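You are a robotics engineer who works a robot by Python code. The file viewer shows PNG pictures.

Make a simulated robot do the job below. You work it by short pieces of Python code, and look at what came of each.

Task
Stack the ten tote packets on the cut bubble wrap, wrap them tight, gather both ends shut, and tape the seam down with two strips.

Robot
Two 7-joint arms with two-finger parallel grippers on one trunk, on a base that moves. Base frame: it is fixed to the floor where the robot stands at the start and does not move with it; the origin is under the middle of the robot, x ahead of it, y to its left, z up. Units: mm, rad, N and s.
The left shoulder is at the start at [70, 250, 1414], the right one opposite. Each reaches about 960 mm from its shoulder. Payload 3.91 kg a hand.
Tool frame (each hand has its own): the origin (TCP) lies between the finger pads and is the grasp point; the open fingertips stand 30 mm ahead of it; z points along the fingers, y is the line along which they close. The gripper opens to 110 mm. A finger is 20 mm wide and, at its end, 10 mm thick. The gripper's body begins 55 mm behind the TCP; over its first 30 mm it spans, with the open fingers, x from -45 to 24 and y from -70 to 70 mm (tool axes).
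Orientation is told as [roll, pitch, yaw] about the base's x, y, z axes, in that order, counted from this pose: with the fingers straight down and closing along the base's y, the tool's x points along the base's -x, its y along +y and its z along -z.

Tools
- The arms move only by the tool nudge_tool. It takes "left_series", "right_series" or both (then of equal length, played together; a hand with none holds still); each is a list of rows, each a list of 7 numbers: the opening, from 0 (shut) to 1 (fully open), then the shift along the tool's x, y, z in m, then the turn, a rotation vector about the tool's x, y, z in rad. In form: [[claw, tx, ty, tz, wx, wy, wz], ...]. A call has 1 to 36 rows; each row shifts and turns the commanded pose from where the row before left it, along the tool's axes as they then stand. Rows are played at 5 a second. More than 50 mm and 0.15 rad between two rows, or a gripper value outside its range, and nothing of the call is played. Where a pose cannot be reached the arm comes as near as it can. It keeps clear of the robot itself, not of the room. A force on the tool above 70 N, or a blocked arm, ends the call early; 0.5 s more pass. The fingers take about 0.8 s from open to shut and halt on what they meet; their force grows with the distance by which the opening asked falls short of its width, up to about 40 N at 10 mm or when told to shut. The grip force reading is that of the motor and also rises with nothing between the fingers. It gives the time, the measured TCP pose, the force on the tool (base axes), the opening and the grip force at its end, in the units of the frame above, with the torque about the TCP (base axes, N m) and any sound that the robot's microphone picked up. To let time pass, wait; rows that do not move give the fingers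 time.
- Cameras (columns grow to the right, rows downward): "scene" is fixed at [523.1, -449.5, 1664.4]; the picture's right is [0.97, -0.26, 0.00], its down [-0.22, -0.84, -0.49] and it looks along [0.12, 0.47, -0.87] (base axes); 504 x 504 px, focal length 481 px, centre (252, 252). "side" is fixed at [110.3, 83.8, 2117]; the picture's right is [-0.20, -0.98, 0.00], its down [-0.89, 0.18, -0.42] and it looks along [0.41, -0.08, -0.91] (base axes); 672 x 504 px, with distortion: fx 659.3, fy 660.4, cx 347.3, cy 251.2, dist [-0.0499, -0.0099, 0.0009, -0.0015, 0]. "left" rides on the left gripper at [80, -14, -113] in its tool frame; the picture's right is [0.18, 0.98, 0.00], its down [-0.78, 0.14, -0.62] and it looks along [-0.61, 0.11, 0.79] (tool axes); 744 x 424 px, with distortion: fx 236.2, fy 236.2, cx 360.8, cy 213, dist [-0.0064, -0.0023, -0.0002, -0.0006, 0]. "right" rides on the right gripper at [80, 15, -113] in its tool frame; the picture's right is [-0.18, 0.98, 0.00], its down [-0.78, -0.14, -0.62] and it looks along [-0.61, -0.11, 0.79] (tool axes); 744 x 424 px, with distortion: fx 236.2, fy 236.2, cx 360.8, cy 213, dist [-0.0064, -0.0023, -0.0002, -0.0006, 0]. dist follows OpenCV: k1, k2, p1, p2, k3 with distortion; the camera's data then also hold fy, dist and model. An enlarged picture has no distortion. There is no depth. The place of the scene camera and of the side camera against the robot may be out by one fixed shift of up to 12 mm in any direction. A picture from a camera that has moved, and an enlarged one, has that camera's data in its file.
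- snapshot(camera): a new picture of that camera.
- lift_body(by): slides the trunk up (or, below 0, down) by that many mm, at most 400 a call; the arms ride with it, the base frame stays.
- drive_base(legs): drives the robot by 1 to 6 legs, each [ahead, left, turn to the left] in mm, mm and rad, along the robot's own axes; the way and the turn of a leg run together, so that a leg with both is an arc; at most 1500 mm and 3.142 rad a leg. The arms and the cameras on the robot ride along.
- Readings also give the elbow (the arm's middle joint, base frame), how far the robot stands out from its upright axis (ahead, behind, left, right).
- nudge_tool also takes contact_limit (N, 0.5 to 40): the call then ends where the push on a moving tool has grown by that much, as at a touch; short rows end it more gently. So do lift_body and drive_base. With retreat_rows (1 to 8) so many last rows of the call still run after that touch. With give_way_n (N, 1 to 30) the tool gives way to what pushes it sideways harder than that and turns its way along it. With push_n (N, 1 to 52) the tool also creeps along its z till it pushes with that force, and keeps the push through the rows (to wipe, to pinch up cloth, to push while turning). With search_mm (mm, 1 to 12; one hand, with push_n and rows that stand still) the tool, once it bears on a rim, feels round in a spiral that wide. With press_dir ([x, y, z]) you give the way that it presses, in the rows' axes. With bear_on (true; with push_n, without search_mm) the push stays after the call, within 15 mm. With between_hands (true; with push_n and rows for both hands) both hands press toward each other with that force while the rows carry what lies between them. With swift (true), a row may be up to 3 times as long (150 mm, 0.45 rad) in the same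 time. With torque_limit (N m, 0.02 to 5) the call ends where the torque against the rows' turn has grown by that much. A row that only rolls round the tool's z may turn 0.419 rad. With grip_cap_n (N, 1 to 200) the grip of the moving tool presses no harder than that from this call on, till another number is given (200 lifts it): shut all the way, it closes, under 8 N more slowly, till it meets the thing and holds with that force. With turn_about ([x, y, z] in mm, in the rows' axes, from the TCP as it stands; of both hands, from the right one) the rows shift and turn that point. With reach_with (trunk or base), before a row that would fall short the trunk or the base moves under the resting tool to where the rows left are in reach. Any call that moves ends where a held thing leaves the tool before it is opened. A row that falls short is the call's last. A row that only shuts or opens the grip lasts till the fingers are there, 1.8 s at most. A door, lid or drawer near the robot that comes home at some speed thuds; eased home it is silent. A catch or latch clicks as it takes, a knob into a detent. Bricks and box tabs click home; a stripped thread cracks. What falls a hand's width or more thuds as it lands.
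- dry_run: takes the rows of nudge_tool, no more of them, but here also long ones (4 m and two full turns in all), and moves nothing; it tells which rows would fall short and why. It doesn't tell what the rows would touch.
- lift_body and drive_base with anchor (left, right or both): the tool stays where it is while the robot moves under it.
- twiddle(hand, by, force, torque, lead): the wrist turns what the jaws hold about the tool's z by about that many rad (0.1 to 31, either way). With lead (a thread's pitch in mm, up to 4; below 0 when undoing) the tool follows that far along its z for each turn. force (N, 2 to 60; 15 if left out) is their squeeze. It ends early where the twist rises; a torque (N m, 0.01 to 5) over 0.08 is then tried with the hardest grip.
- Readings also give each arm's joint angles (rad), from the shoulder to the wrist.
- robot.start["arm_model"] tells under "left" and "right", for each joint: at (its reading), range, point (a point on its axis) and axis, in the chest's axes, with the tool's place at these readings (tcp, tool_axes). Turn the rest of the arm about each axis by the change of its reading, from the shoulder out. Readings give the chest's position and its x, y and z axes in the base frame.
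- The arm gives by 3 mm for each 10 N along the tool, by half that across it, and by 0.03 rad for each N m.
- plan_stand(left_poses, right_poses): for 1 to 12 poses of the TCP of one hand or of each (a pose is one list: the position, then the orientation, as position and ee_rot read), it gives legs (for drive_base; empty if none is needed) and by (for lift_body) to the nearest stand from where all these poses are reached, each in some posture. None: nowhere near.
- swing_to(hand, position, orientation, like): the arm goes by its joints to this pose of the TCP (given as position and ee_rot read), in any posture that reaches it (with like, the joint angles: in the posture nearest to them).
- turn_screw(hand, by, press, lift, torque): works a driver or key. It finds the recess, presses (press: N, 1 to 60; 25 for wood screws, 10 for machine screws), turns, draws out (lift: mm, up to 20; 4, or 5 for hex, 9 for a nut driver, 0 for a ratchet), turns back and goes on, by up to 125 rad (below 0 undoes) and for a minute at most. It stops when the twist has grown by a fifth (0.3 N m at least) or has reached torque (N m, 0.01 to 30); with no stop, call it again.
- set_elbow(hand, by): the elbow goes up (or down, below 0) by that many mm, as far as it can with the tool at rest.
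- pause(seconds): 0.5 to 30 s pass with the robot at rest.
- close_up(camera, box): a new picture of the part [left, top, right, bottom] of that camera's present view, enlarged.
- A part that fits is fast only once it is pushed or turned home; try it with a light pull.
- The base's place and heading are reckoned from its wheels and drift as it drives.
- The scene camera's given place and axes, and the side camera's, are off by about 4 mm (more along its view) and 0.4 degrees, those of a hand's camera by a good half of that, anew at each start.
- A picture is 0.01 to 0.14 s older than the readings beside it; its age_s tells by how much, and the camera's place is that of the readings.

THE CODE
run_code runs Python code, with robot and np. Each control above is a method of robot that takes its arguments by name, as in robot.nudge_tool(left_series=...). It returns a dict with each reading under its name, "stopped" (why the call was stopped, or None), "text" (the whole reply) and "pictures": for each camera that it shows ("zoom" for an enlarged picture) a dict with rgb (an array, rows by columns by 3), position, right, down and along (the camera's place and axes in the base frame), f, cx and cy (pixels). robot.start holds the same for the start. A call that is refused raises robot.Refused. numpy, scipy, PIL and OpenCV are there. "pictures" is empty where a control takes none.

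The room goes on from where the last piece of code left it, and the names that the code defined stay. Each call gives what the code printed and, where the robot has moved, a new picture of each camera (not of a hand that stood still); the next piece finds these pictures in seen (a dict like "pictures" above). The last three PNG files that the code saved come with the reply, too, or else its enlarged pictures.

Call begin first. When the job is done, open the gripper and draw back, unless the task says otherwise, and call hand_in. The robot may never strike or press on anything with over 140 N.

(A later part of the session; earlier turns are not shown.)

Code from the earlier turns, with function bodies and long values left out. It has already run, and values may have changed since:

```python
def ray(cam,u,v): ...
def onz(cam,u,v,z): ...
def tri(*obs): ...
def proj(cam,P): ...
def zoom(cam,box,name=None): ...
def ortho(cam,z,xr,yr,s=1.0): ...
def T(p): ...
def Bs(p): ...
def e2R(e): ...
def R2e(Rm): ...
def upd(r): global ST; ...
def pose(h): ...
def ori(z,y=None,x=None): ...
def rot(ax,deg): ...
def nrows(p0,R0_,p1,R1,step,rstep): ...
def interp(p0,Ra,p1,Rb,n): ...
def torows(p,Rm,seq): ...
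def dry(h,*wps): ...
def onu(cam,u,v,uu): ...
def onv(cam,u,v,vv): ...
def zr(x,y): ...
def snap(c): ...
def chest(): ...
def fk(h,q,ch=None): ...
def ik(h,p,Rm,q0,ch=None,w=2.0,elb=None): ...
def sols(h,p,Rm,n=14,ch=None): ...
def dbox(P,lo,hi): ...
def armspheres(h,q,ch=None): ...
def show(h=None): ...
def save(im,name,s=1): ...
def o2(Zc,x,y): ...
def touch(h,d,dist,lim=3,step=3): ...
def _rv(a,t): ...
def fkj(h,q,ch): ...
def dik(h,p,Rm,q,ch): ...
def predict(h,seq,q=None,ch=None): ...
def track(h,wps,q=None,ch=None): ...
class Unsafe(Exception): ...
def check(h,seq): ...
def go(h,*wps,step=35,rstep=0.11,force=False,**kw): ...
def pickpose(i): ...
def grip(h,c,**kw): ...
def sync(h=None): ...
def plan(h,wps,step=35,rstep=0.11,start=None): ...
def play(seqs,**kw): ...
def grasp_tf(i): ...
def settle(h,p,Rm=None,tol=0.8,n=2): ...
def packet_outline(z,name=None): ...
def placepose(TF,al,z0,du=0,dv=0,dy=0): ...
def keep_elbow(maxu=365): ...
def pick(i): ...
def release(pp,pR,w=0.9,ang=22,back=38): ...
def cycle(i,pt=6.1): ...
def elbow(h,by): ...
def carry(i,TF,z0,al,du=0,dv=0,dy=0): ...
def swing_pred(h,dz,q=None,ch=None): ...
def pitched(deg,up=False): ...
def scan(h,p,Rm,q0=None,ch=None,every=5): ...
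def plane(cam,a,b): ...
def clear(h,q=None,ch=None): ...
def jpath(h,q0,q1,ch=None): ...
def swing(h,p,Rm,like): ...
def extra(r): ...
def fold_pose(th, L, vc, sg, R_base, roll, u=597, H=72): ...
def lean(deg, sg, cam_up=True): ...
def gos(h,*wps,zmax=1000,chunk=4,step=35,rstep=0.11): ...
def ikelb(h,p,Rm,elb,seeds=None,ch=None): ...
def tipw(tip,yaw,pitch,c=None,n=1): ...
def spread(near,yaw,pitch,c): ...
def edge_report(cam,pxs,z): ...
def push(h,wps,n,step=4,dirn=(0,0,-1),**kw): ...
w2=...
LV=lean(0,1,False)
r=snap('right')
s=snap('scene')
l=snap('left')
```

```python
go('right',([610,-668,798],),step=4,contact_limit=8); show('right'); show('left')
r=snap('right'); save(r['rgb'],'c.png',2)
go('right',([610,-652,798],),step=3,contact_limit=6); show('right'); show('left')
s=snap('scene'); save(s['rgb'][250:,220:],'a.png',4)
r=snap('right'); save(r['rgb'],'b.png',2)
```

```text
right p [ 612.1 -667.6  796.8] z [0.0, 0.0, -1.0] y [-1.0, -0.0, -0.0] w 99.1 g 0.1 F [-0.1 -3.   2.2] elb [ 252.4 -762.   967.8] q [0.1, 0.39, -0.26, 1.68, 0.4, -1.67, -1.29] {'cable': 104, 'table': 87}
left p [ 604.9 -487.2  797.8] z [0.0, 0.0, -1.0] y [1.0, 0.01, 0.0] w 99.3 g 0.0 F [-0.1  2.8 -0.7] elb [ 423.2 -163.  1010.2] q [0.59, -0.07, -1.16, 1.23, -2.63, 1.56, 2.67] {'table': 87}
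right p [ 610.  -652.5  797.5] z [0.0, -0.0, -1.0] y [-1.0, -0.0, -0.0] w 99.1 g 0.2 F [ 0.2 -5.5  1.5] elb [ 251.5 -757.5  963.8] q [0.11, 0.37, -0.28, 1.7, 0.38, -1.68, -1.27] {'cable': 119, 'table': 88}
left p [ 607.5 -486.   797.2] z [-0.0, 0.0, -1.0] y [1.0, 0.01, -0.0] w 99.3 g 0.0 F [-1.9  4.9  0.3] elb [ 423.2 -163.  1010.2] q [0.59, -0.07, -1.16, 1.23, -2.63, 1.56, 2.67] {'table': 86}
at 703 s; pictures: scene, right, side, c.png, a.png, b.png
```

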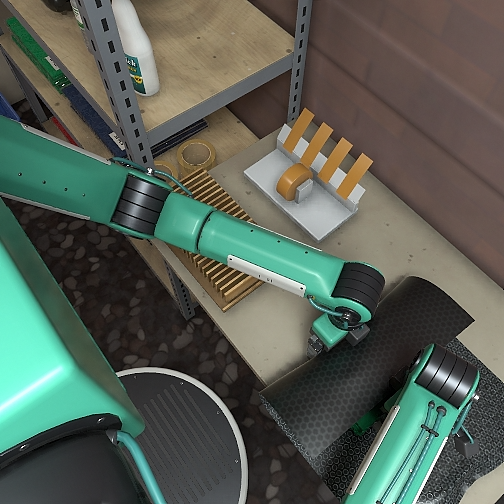

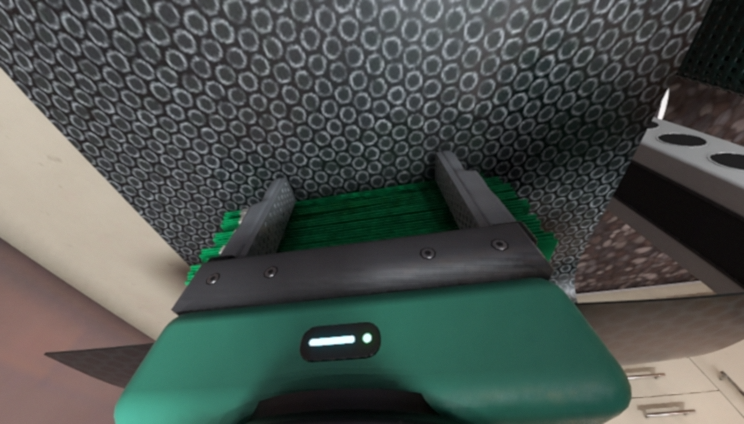

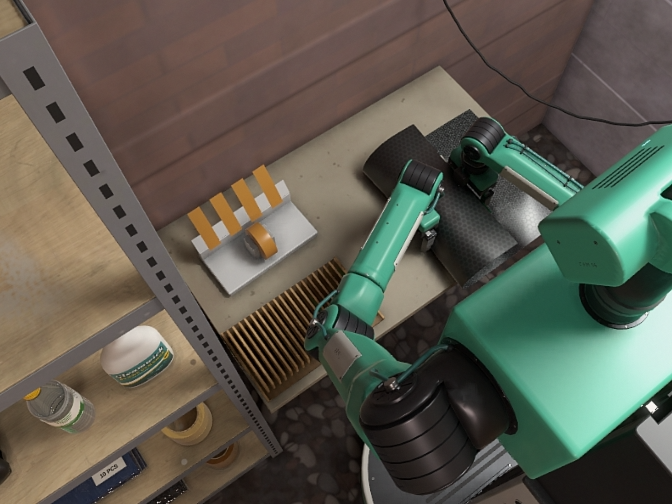

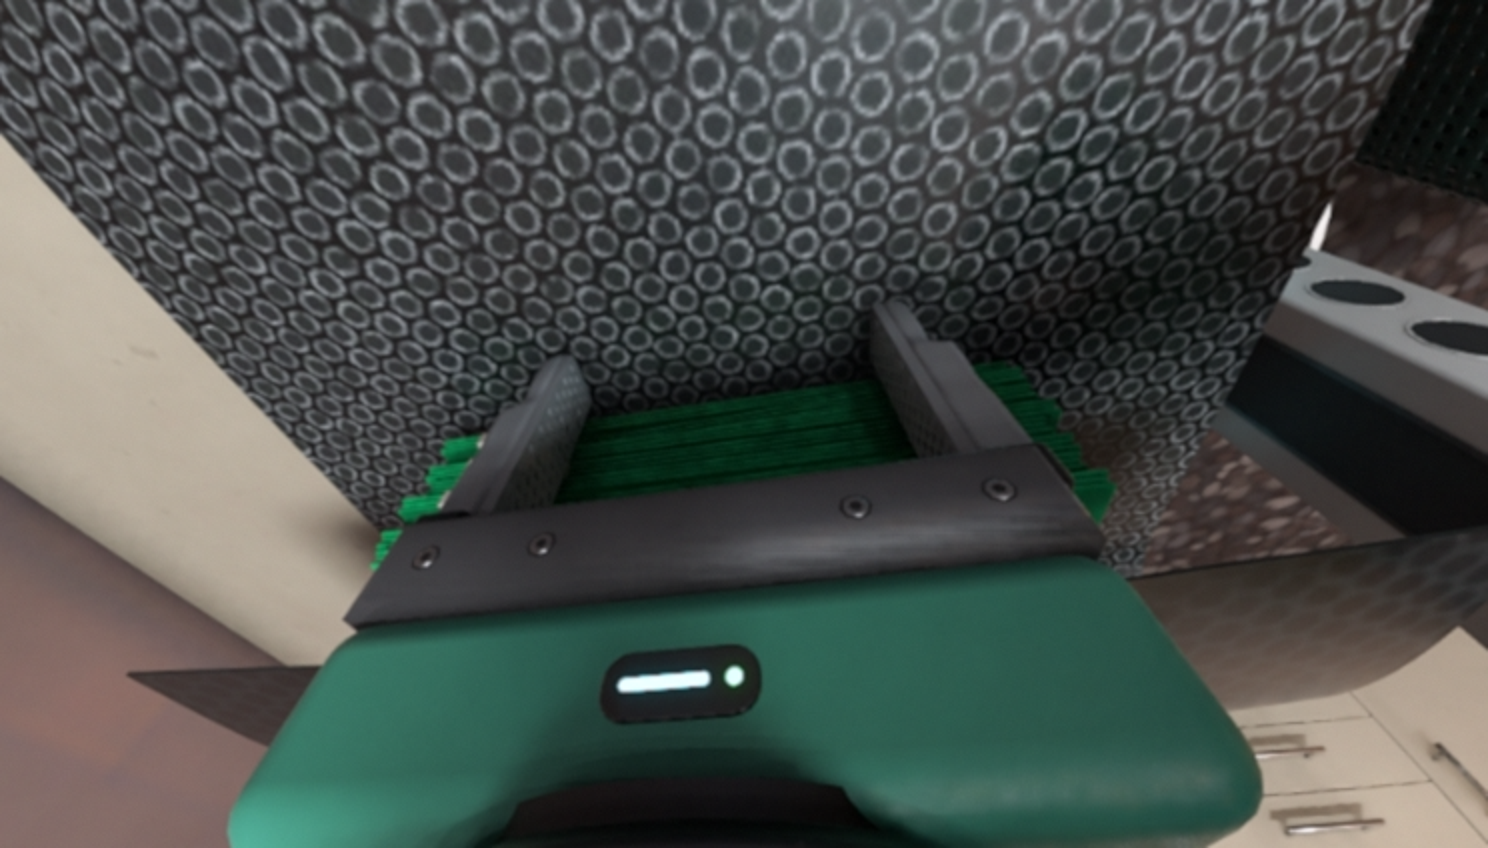

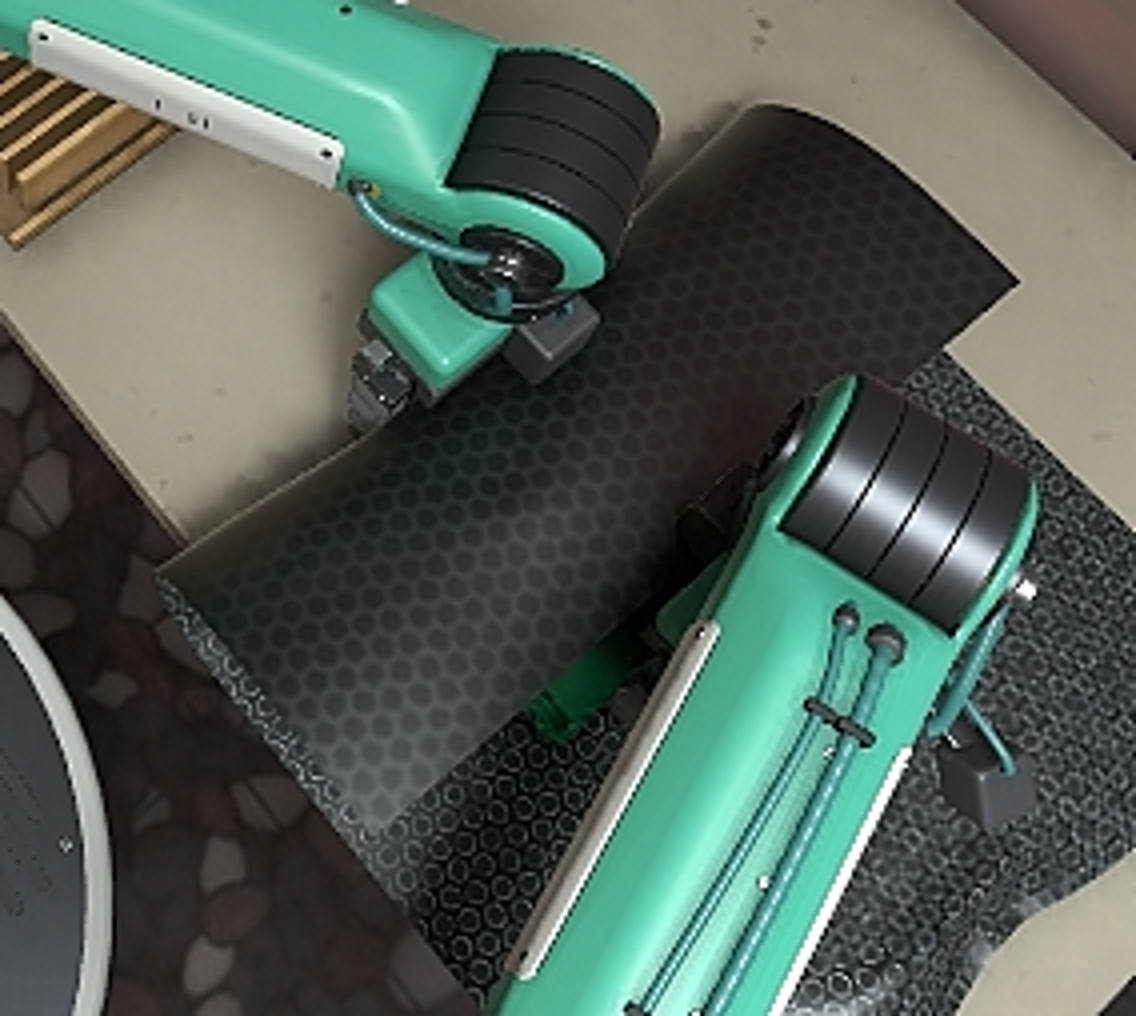

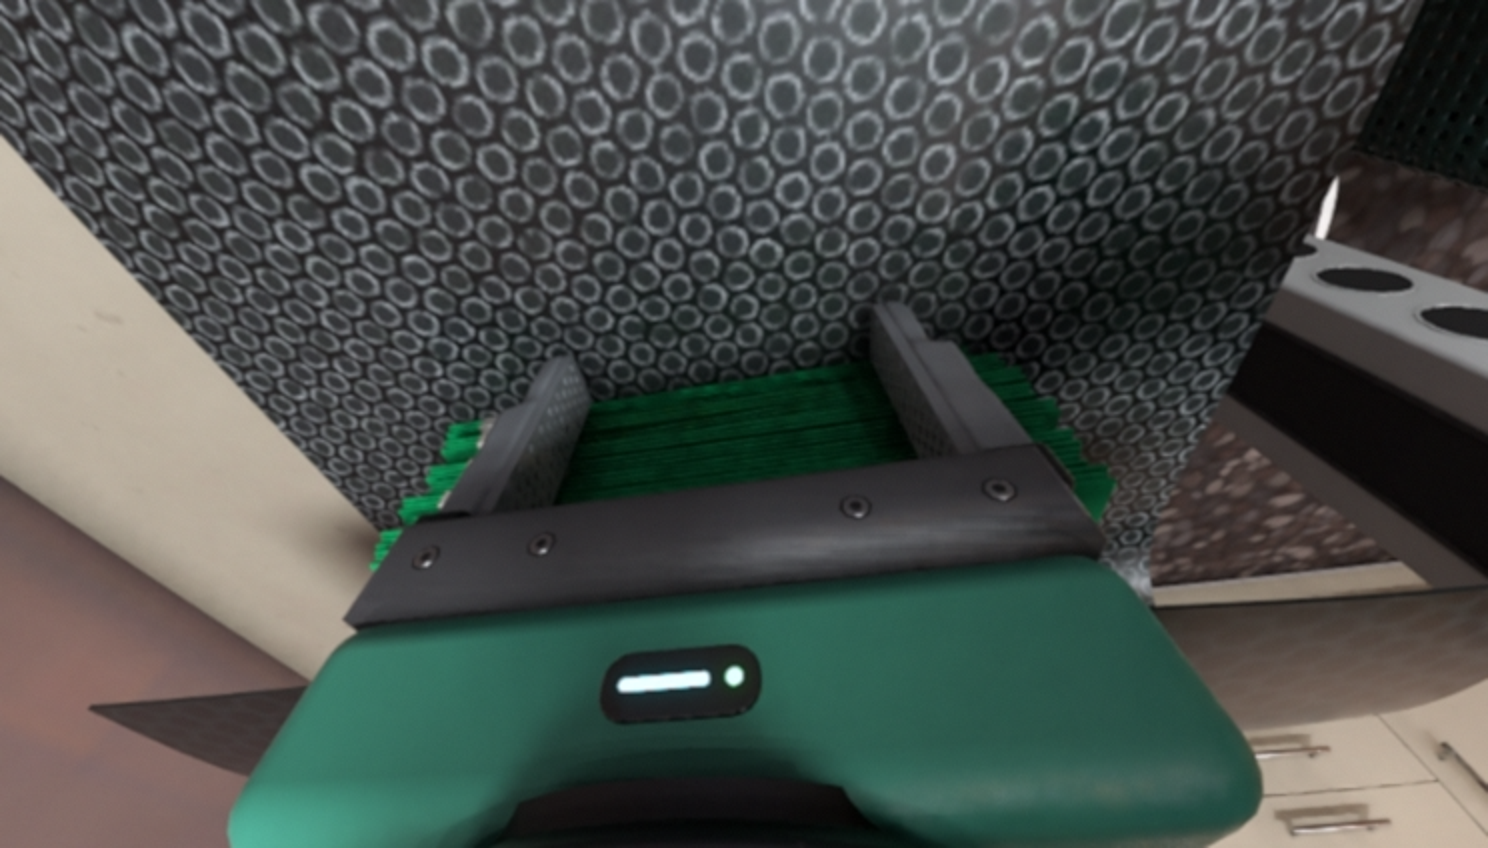

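```python
go('right',([610,-646,798],),step=2,contact_limit=6); show('right'); show('left')
r=snap('right'); save(r['rgb'],'c.png',2)
```

```text
MSG ["stopped in row 3 (right hand): the force on the tool changed by as much as was asked; the commanded pose now lies on the row's line, as far along as the tool got"]
right p [ 609.3 -649.7  796.9] z [0.0, -0.0, -1.0] y [-1.0, -0.0, -0.0] w 99.1 g 0.0 F [-0.  -1.5 -0.7] elb [ 251.6 -755.1  963.9] q [0.11, 0.37, -0.29, 1.69, 0.38, -1.69, -1.26] {'table': 88}
left p [ 606.2 -483.5  795.9] z [0.0, 0.0, -1.0] y [1.0, 0.01, 0.0] w 99.1 g 0.1 F [ 0.6  3.2 -0.8] elb [ 423.5 -160.2 1011. ] q [0.59, -0.06, -1.16, 1.24, -2.63, 1.56, 2.67] {'table': 86}
at 705 s; pictures: scene, right, side, c.png
```

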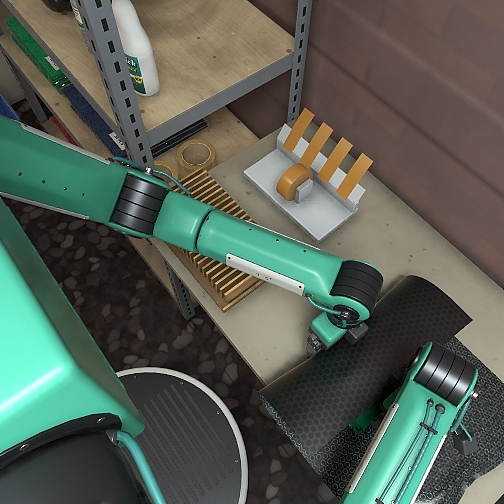

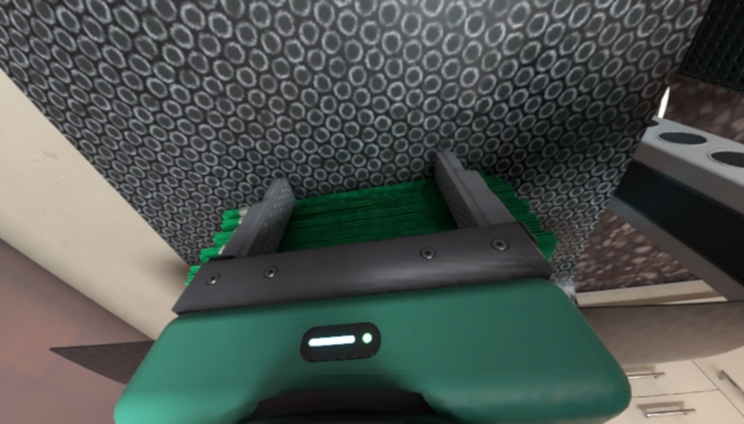

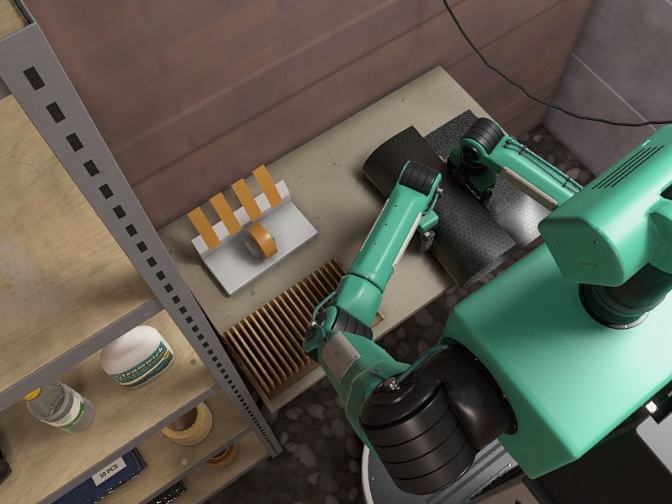

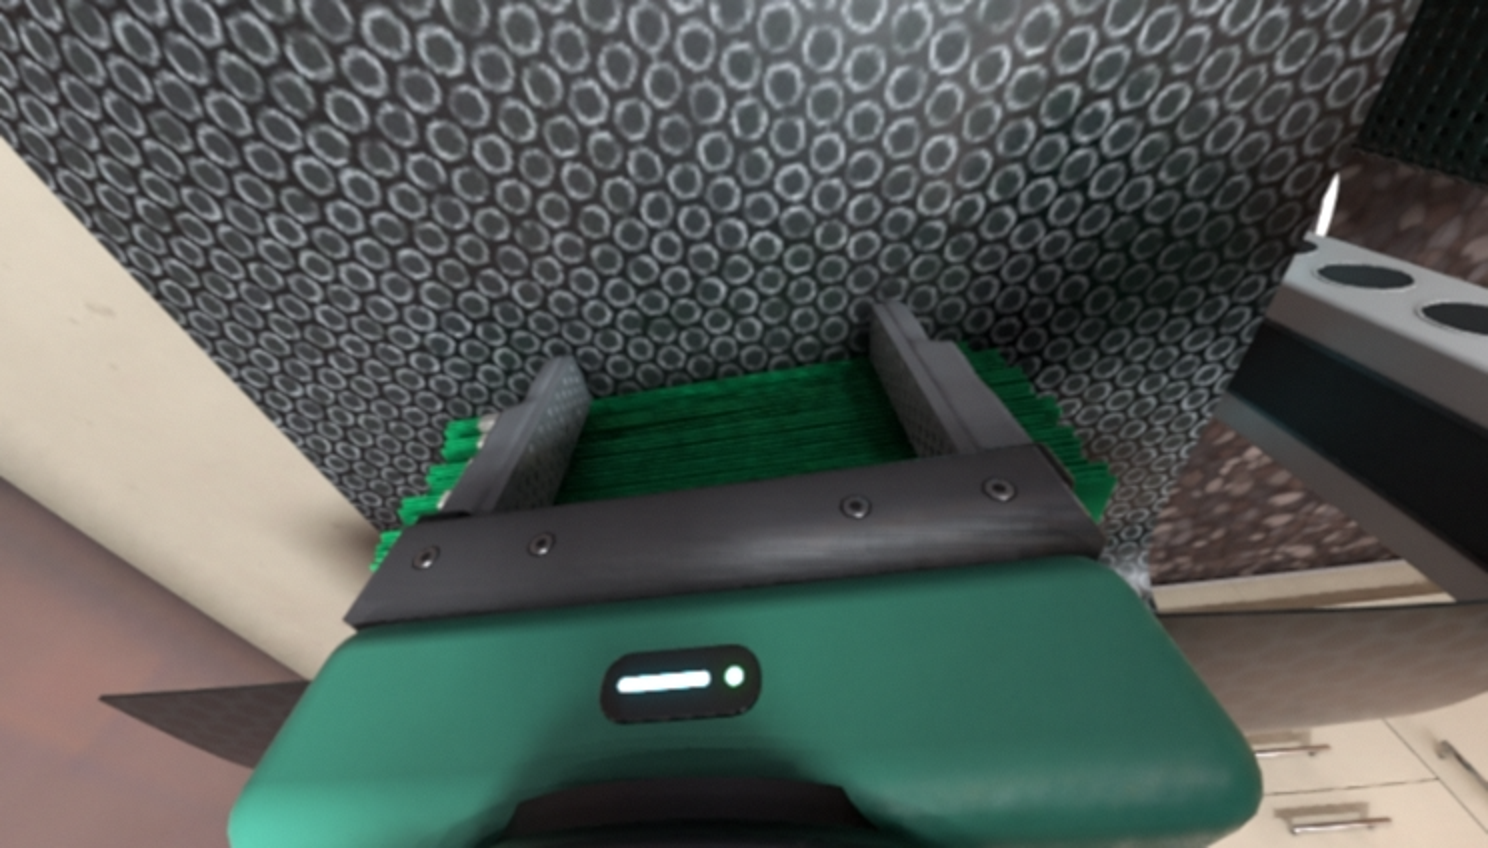

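```python
sync('left')
s=snap('scene'); save(s['rgb'][250:,220:],'a.png',4)
sd=snap('side'); save(sd['rgb'][80:320,330:600],'b.png',4)
print(T(tri((s,220+1015/4-0.5,250+283/4-0.5),o2(r,100,697))))
```

```text
Traceback (most recent call last):
  File "code107", line 4, in <module>
    print(T(tri((s,220+1015/4-0.5,250+283/4-0.5),o2(r,100,697))))
          ~^^^^^^^^^^^^^^^^^^^^^^^^^^^^^^^^^^^^^^^^^^^^^^^^^^^^^
  File "code4", line 5, in T
    def T(p): return RT.T@np.array(p,float)   # base->table
                          ~~~~~~~~^^^^^^^^^
ValueError: setting an array element with a sequence. The requested array has an inhomogeneous shape after 1 dimensions. The detected shape was (2,) + inhomogeneous part.
at 705 s; pictures: a.png, b.png
```

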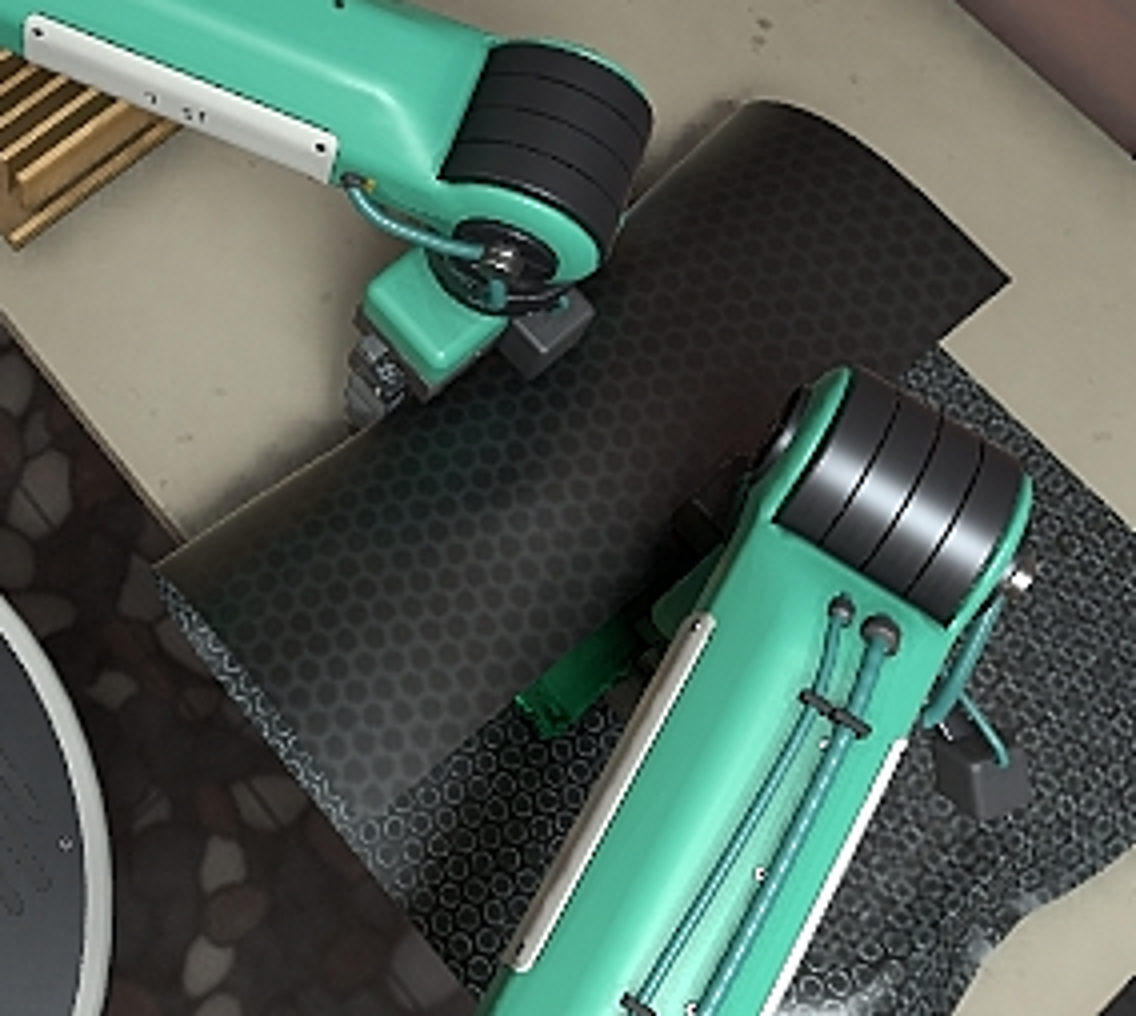

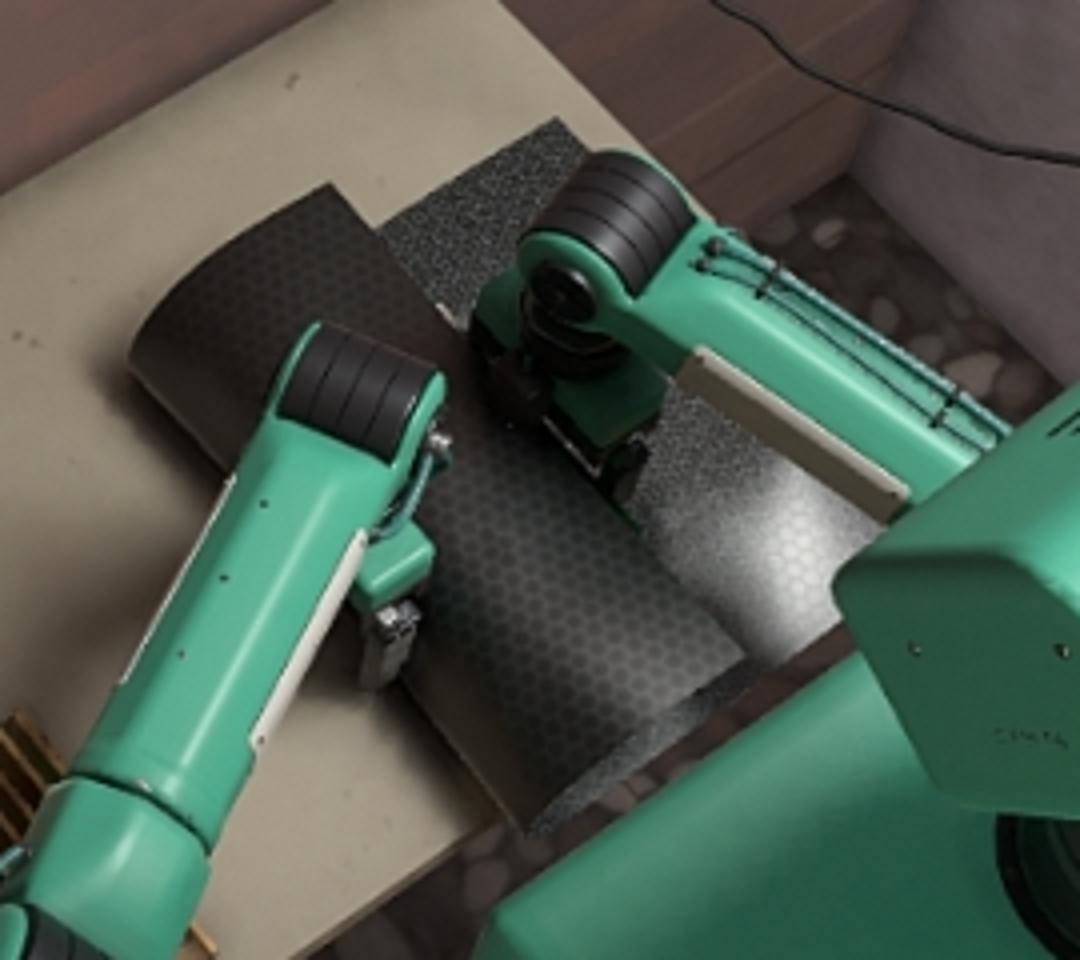

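```python
def TR(*a):
    x=tri(*a); return np.round(T(x[0]),1),np.round(x[1],1)
def o4(c,x,y,x0,y0,k=4): return (c,x0+(x+0.5)/k-0.5,y0+(y+0.5)/k-0.5)
print(TR(o4(s,1012,280,220,250),o2(r,100,697),o4(sd,330,183,330,80)))
print(TR(o4(s,362,828,220,250),o4(sd,746,655,330,80)))
print(T(onz(*o4(sd,556,117,330,80),763)))
```

```text
(array([ 790.2, -625.9,  856.3]), array([5.4, 1.2, 5.2]))
(array([ 417. , -614.2,  856.9]), array([0.3, 0.3]))
[ 790.1 -818.5  763. ]
at 705 s; pictures: none, as the robot has not moved
```

```python
q=track('left',[([606,-483,868],LV),([606,-525,868],)])
go('left',([606,-483,830],LV),step=6); show('left');show('right')
go('left',([606,-485,862],LV),step=6); show('left');show('right')
s=snap('scene'); save(s['rgb'][250:,220:],'a.png',4)
```

```text
[ 606. -483.  868.] err 0.0 [0.64, -0.04, -1.12, 1.4, -2.59, 1.72, 2.7] elb [ 437.9 -154.7 1020.8] wr [ 605.9 -483.  1058. ] {'shelf': 107, 'table': 110}
   [ 606. -525.  868.] err 0.0 [0.66, -0.14, -1.13, 1.28, -2.6, 1.69, 2.71] elb [ 441.5 -194.  1030.3] wr [ 605.9 -525.  1058. ] {}
left p [ 604.2 -483.7  828.8] z [-0.0, 0.0, -1.0] y [1.0, 0.0, -0.0] w 99.1 g 0.1 F [-0.1  0.2 -0.4] elb [ 425.4 -157.8 1014.5] q [0.61, -0.05, -1.14, 1.32, -2.62, 1.64, 2.68] {'shelf': 113, 'table': 119}
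right p [ 609.3 -649.8  797. ] z [0.0, -0.0, -1.0] y [-1.0, -0.0, -0.0] w 99.1 g 0.0 F [-1.2 -1.9  0.4] elb [ 251.6 -755.1  963.9] q [0.11, 0.37, -0.29, 1.69, 0.38, -1.69, -1.26] {'table': 88}
left p [ 605.4 -487.1  863.2] z [-0.0, 0.0, -1.0] y [1.0, -0.01, -0.0] w 99.1 g 0.1 F [-0.6  0.3  0.6] elb [ 436.9 -156.8 1020.4] q [0.64, -0.05, -1.13, 1.39, -2.59, 1.71, 2.7] {'shelf': 111}
right p [ 609.2 -649.9  797. ] z [0.0, 0.0, -1.0] y [-1.0, -0.0, -0.0] w 99.1 g 0.0 F [-1.3 -1.7  0.8] elb [ 251.6 -755.1  963.9] q [0.11, 0.37, -0.29, 1.69, 0.38, -1.69, -1.26] {'table': 88}
at 709 s; pictures: scene, left, side, a.png
```

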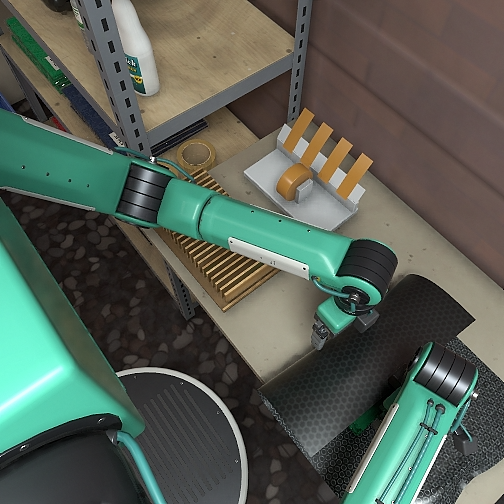

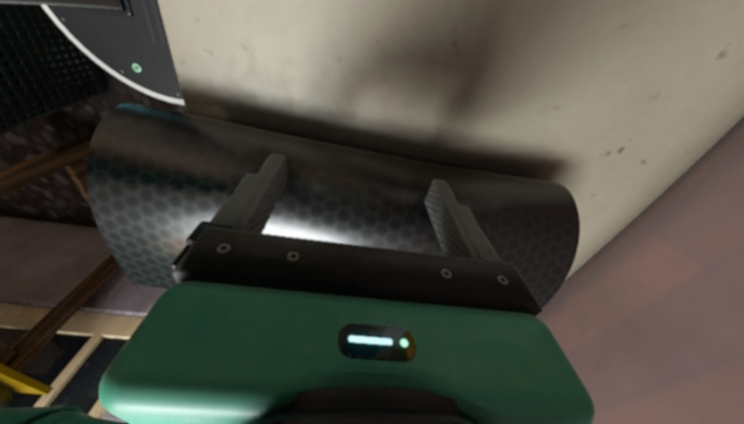

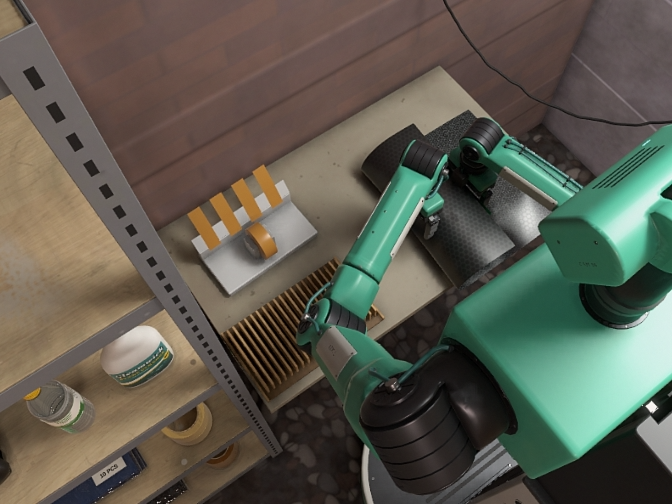

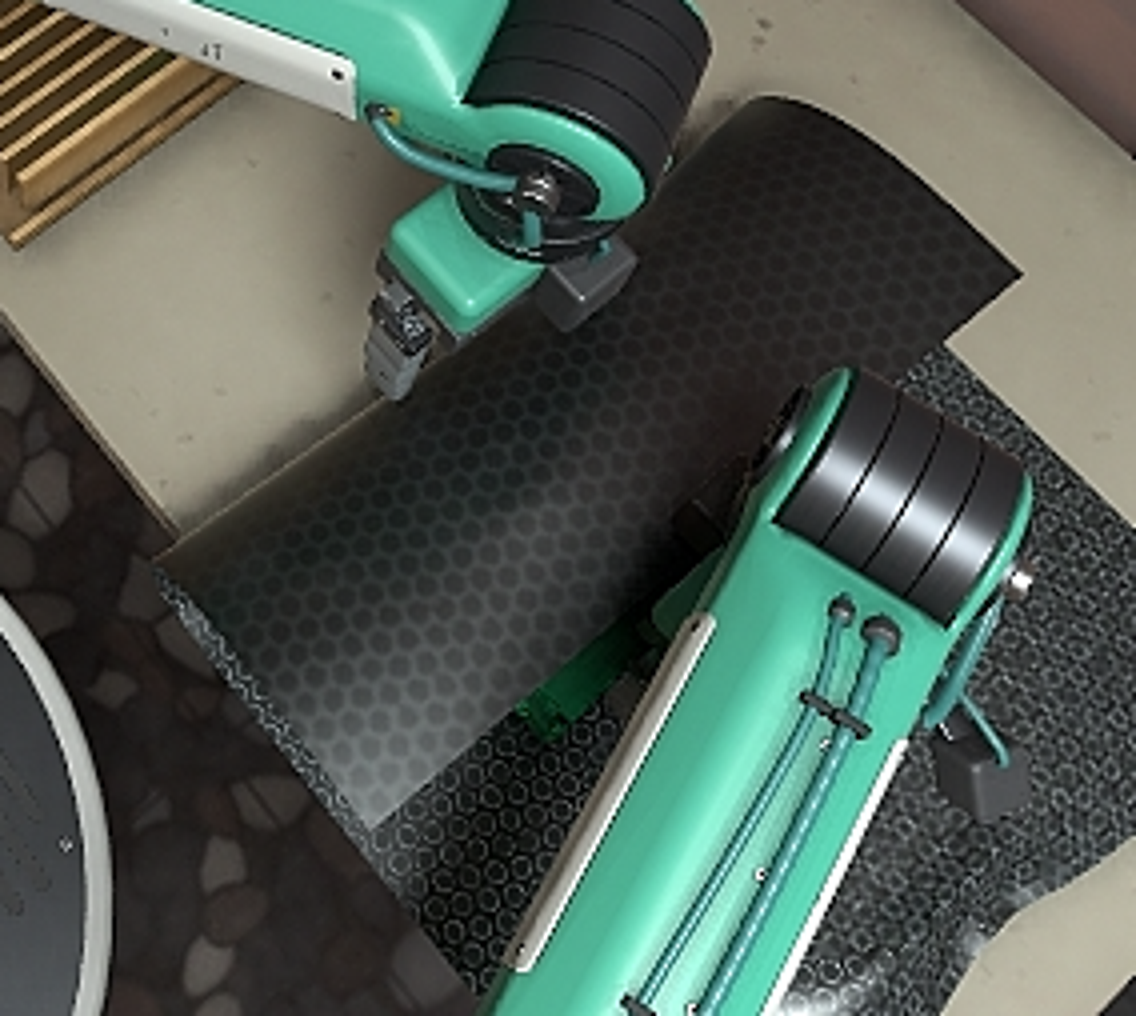

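```python
go('left',([606,-492,872],),([606,-516,876],),step=5,contact_limit=6); show('left');show('right')
touch('left',(0,0,-1),16,lim=3,step=2); show('left');show('right')
s=snap('scene'); save(s['rgb'][250:,220:],'a.png',4)
sd=snap('side'); save(sd['rgb'][80:320,330:600],'b.png',4)
r=snap('right'); save(r['rgb'],'c.png',2)
```

```text
left p [ 607.1 -516.   875.8] z [-0.0, 0.0, -1.0] y [1.0, -0.01, -0.0] w 99.1 g 0.2 F [-0.7 -0.7 -0.6] elb [ 441.1 -182.4 1030.4] q [0.66, -0.12, -1.13, 1.33, -2.59, 1.72, 2.71] {}
right p [ 609.4 -649.8  796.9] z [0.0, -0.0, -1.0] y [-1.0, -0.0, -0.0] w 99.1 g 0.1 F [-0.6 -1.3  0.7] elb [ 251.6 -755.1  963.9] q [0.11, 0.37, -0.29, 1.69, 0.38, -1.69, -1.26] {'table': 88}
MSG ["stopped in row 8 (left hand): the force on the tool changed by as much as was asked; the commanded pose now lies on the row's line, as far along as the tool got"]
left p [ 609.6 -515.6  867.4] z [-0.0, 0.0, -1.0] y [1.0, -0.01, -0.0] w 99.1 g 0.0 F [ 0.1 -0.7  1.5] elb [ 446.1 -187.2 1030.2] q [0.66, -0.12, -1.14, 1.3, -2.6, 1.7, 2.7] {}
right p [ 609.7 -651.   798.1] z [0.0, -0.0, -1.0] y [-1.0, -0.0, -0.0] w 99.1 g 0.1 F [ 0.7 -1.6  0.6] elb [ 254.6 -756.5  962.9] q [0.11, 0.37, -0.29, 1.69, 0.38, -1.69, -1.26] {'table': 88}
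at 714 s; pictures: scene, left, side, a.png, b.png, c.png
```

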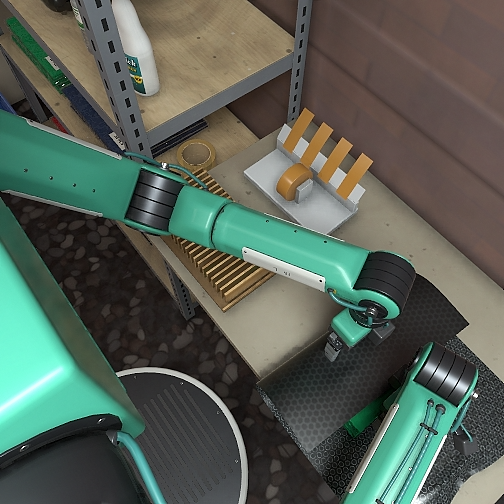

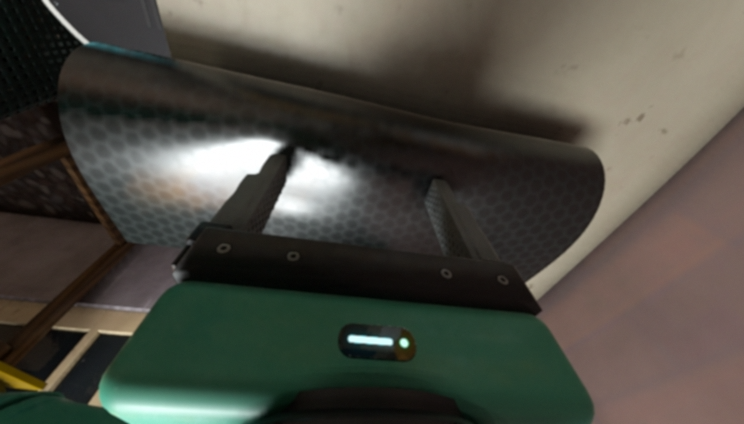

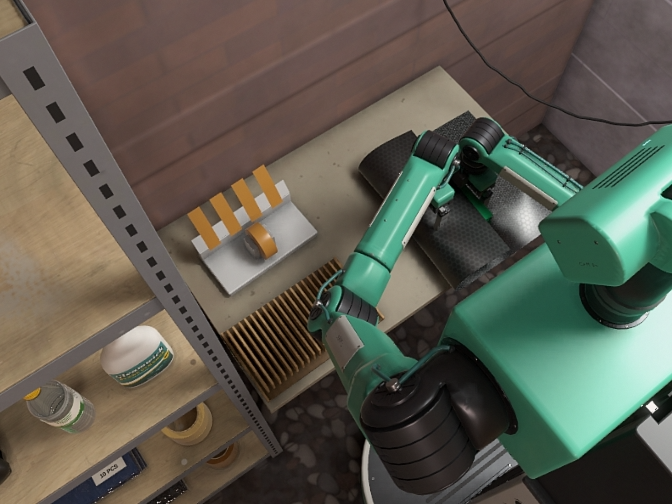

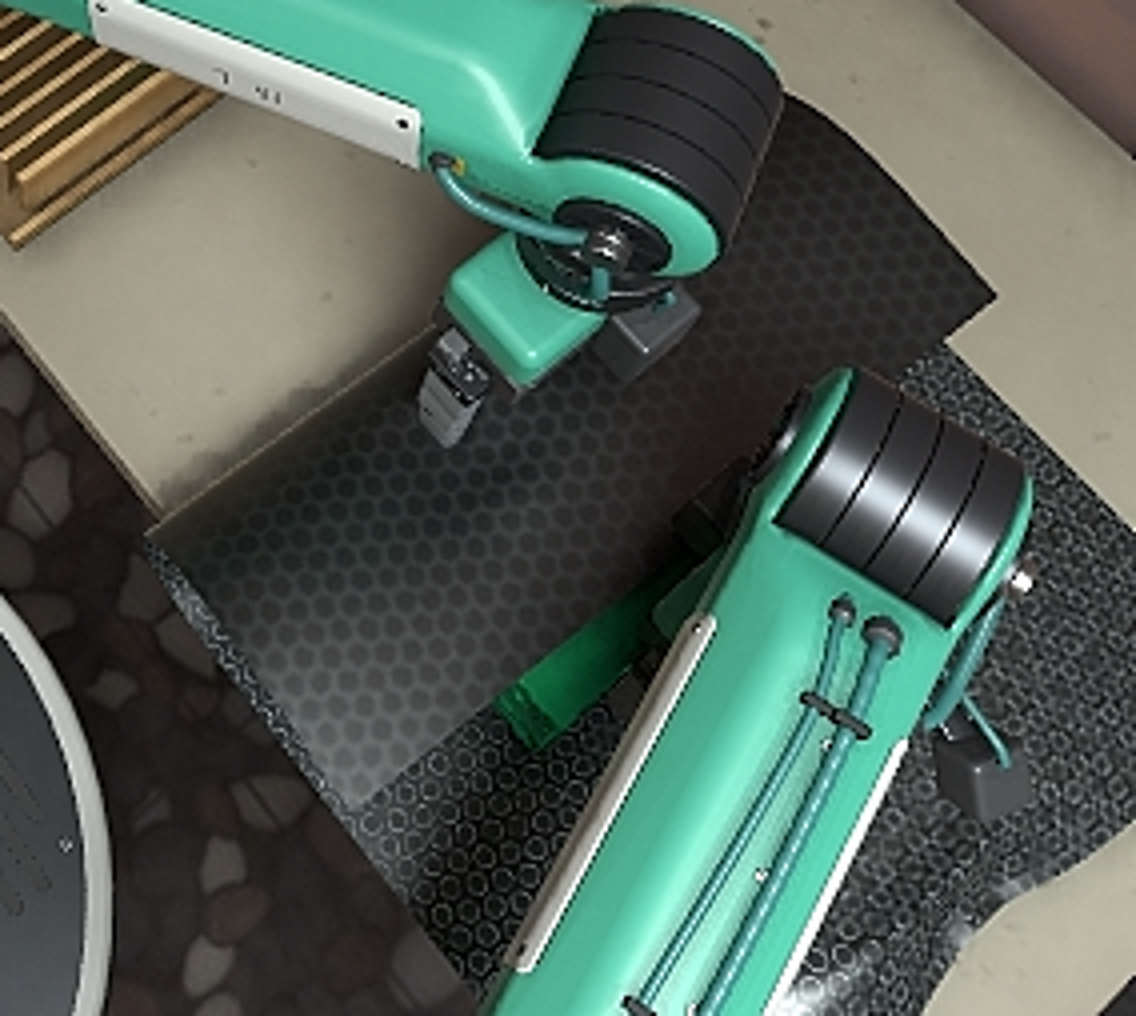

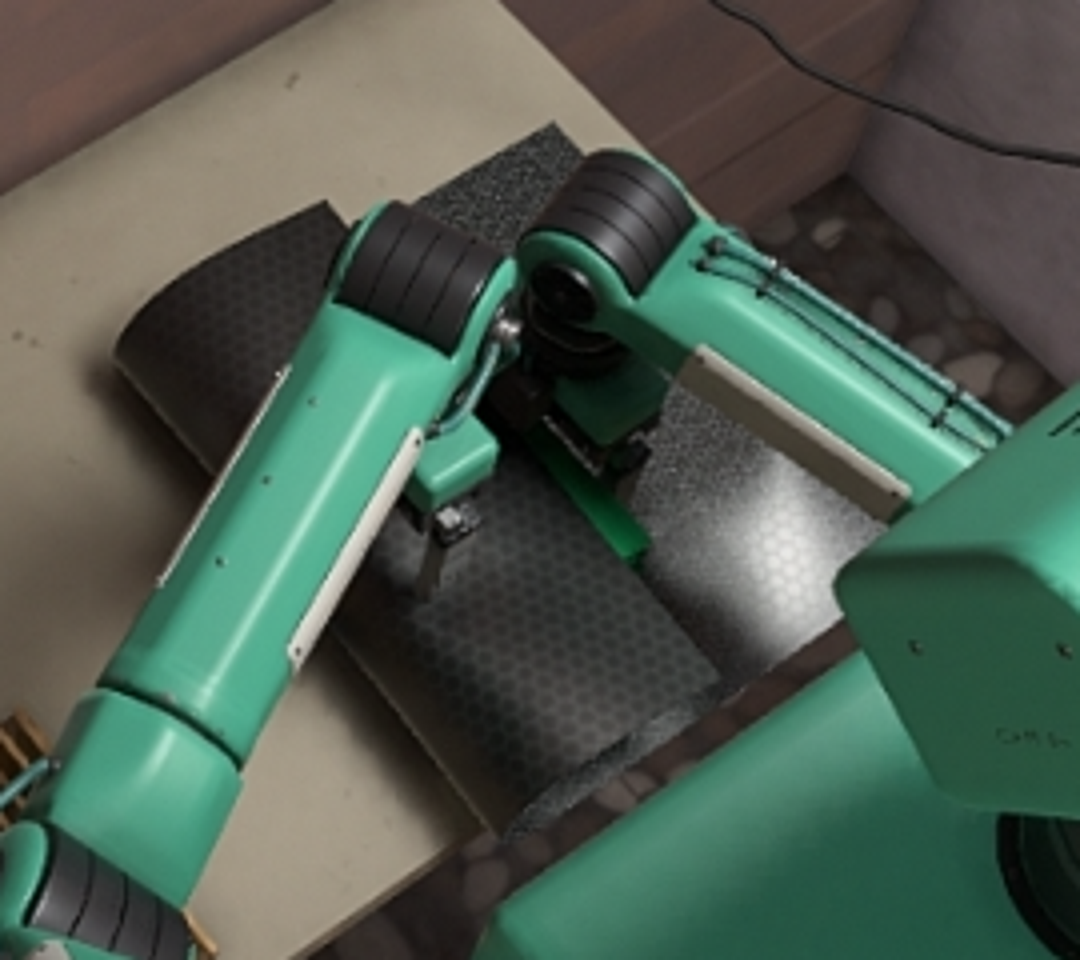

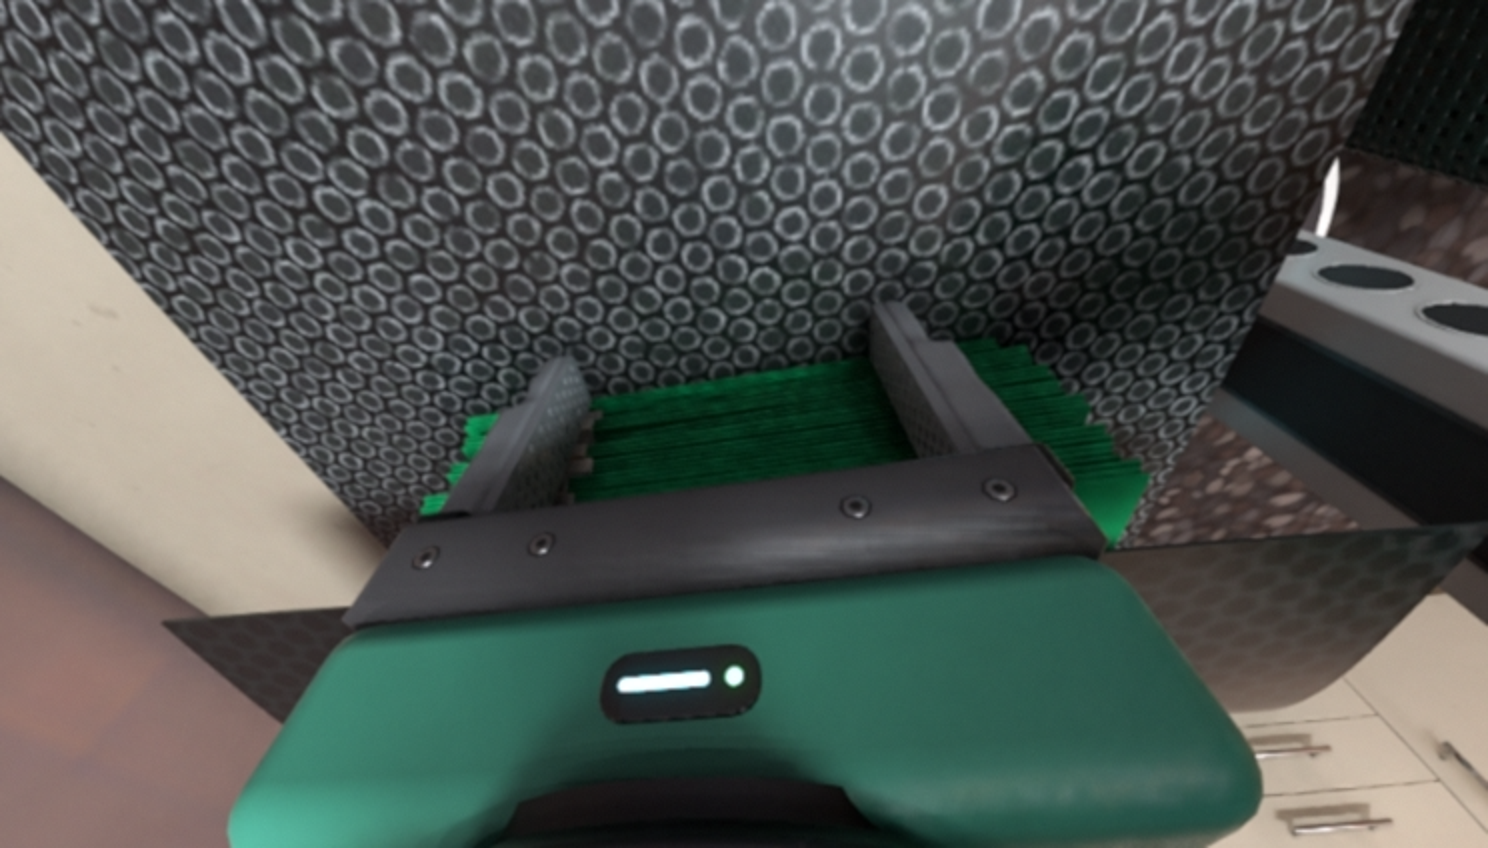

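```python
L20=lean(20,1,False)
def tipP(tip,R): return np.array(tip,float)-30*R[:,2]
ww=[(tipP([606,-512,848],L20),L20),(tipP([606,-512,840],L20),),(tipP([606,-545,840],L20),)]
q=track('left',ww)
print(TR(o4(s,997,296,220,250),o2(r,163,622),o4(sd,326,200,330,80)))
print(TR(o4(s,352,810,220,250),o4(sd,721,677,330,80)))
print(T(onz(*o4(s,540,750,220,250),833)))
```

```text
[ 606.  -501.7  876.2] err 0.0 [0.54, 0.03, -1.01, 1.5, -2.49, 1.47, 2.61] elb [ 410.6 -126.6  999.9] wr [ 605.9 -436.7 1054.7] {'shelf': 94}
   [ 606.  -501.7  868.2] err 0.1 [0.54, 0.03, -1.01, 1.49, -2.49, 1.45, 2.6] elb [ 408.6 -126.6  998.6] wr [ 605.8 -436.7 1046.7] {'shelf': 95}
   [ 606.  -534.7  868.2] err 0.0 [0.56, -0.04, -1.03, 1.41, -2.51, 1.43, 2.62] elb [ 413.8 -155.8 1003.7] wr [ 605.9 -469.7 1046.7] {'shelf': 117}
(array([ 792.9, -627.2,  834.2]), array([4.7, 1. , 4.6]))
(array([ 421.3, -606.5,  832.9]), array([1.1, 1.1]))
[ 497.2 -637.7  833. ]
at 714 s; pictures: none, as the robot has not moved
```

```python
r0=snap('right')
go('left',(tipP([608,-513,841],LV),LV),(tipP([608,-511,844],L20),L20),step=6); show('left')
r1=snap('right')
go('left',(tipP([608,-515,840],L20),),step=2); show('left')
r2=snap('right')
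go('left',(tipP([608,-535,839.5],L20),),step=3,contact_limit=6); show('left'); show('right')
r3=snap('right')
save(np.vstack([x['rgb'][150:380] for x in (r0,r1,r2,r3)]),'c.png',1.6)
s=snap('scene'); save(s['rgb'][250:,220:],'a.png',4)
```

```text
left p [ 606.3 -500.8  870.8] z [0.0, -0.34, -0.94] y [1.0, 0.0, 0.0] w 99.1 g 0.1 F [0.  0.5 0.5] elb [ 408.9 -121.6 1000.4] q [0.54, 0.03, -1.01, 1.5, -2.49, 1.46, 2.62] {'shelf': 94}
left p [ 606.3 -503.2  868.5] z [0.0, -0.34, -0.94] y [1.0, 0.0, 0.0] w 99.1 g 0.1 F [ 0.7 -0.2  2.6] elb [ 405.1 -124.6  997.6] q [0.54, 0.02, -1.02, 1.49, -2.5, 1.45, 2.62] {'shelf': 97}
left p [ 605.7 -524.4  867.3] z [-0.0, -0.34, -0.94] y [1.0, 0.0, -0.0] w 99.1 g 0.0 F [-0.8  1.4  3.3] elb [ 414.2 -145.9 1003.5] q [0.55, -0.02, -1.03, 1.44, -2.51, 1.44, 2.62] {'shelf': 111}
right p [ 609.8 -651.3  798.1] z [0.0, -0.0, -1.0] y [-1.0, -0.0, -0.0] w 99.1 g 0.1 F [-0.3 -2.3  0.5] elb [ 254.6 -756.5  962.9] q [0.11, 0.37, -0.29, 1.69, 0.38, -1.69, -1.26] {'table': 88}
at 721 s; pictures: scene, left, side, c.png, a.png
```

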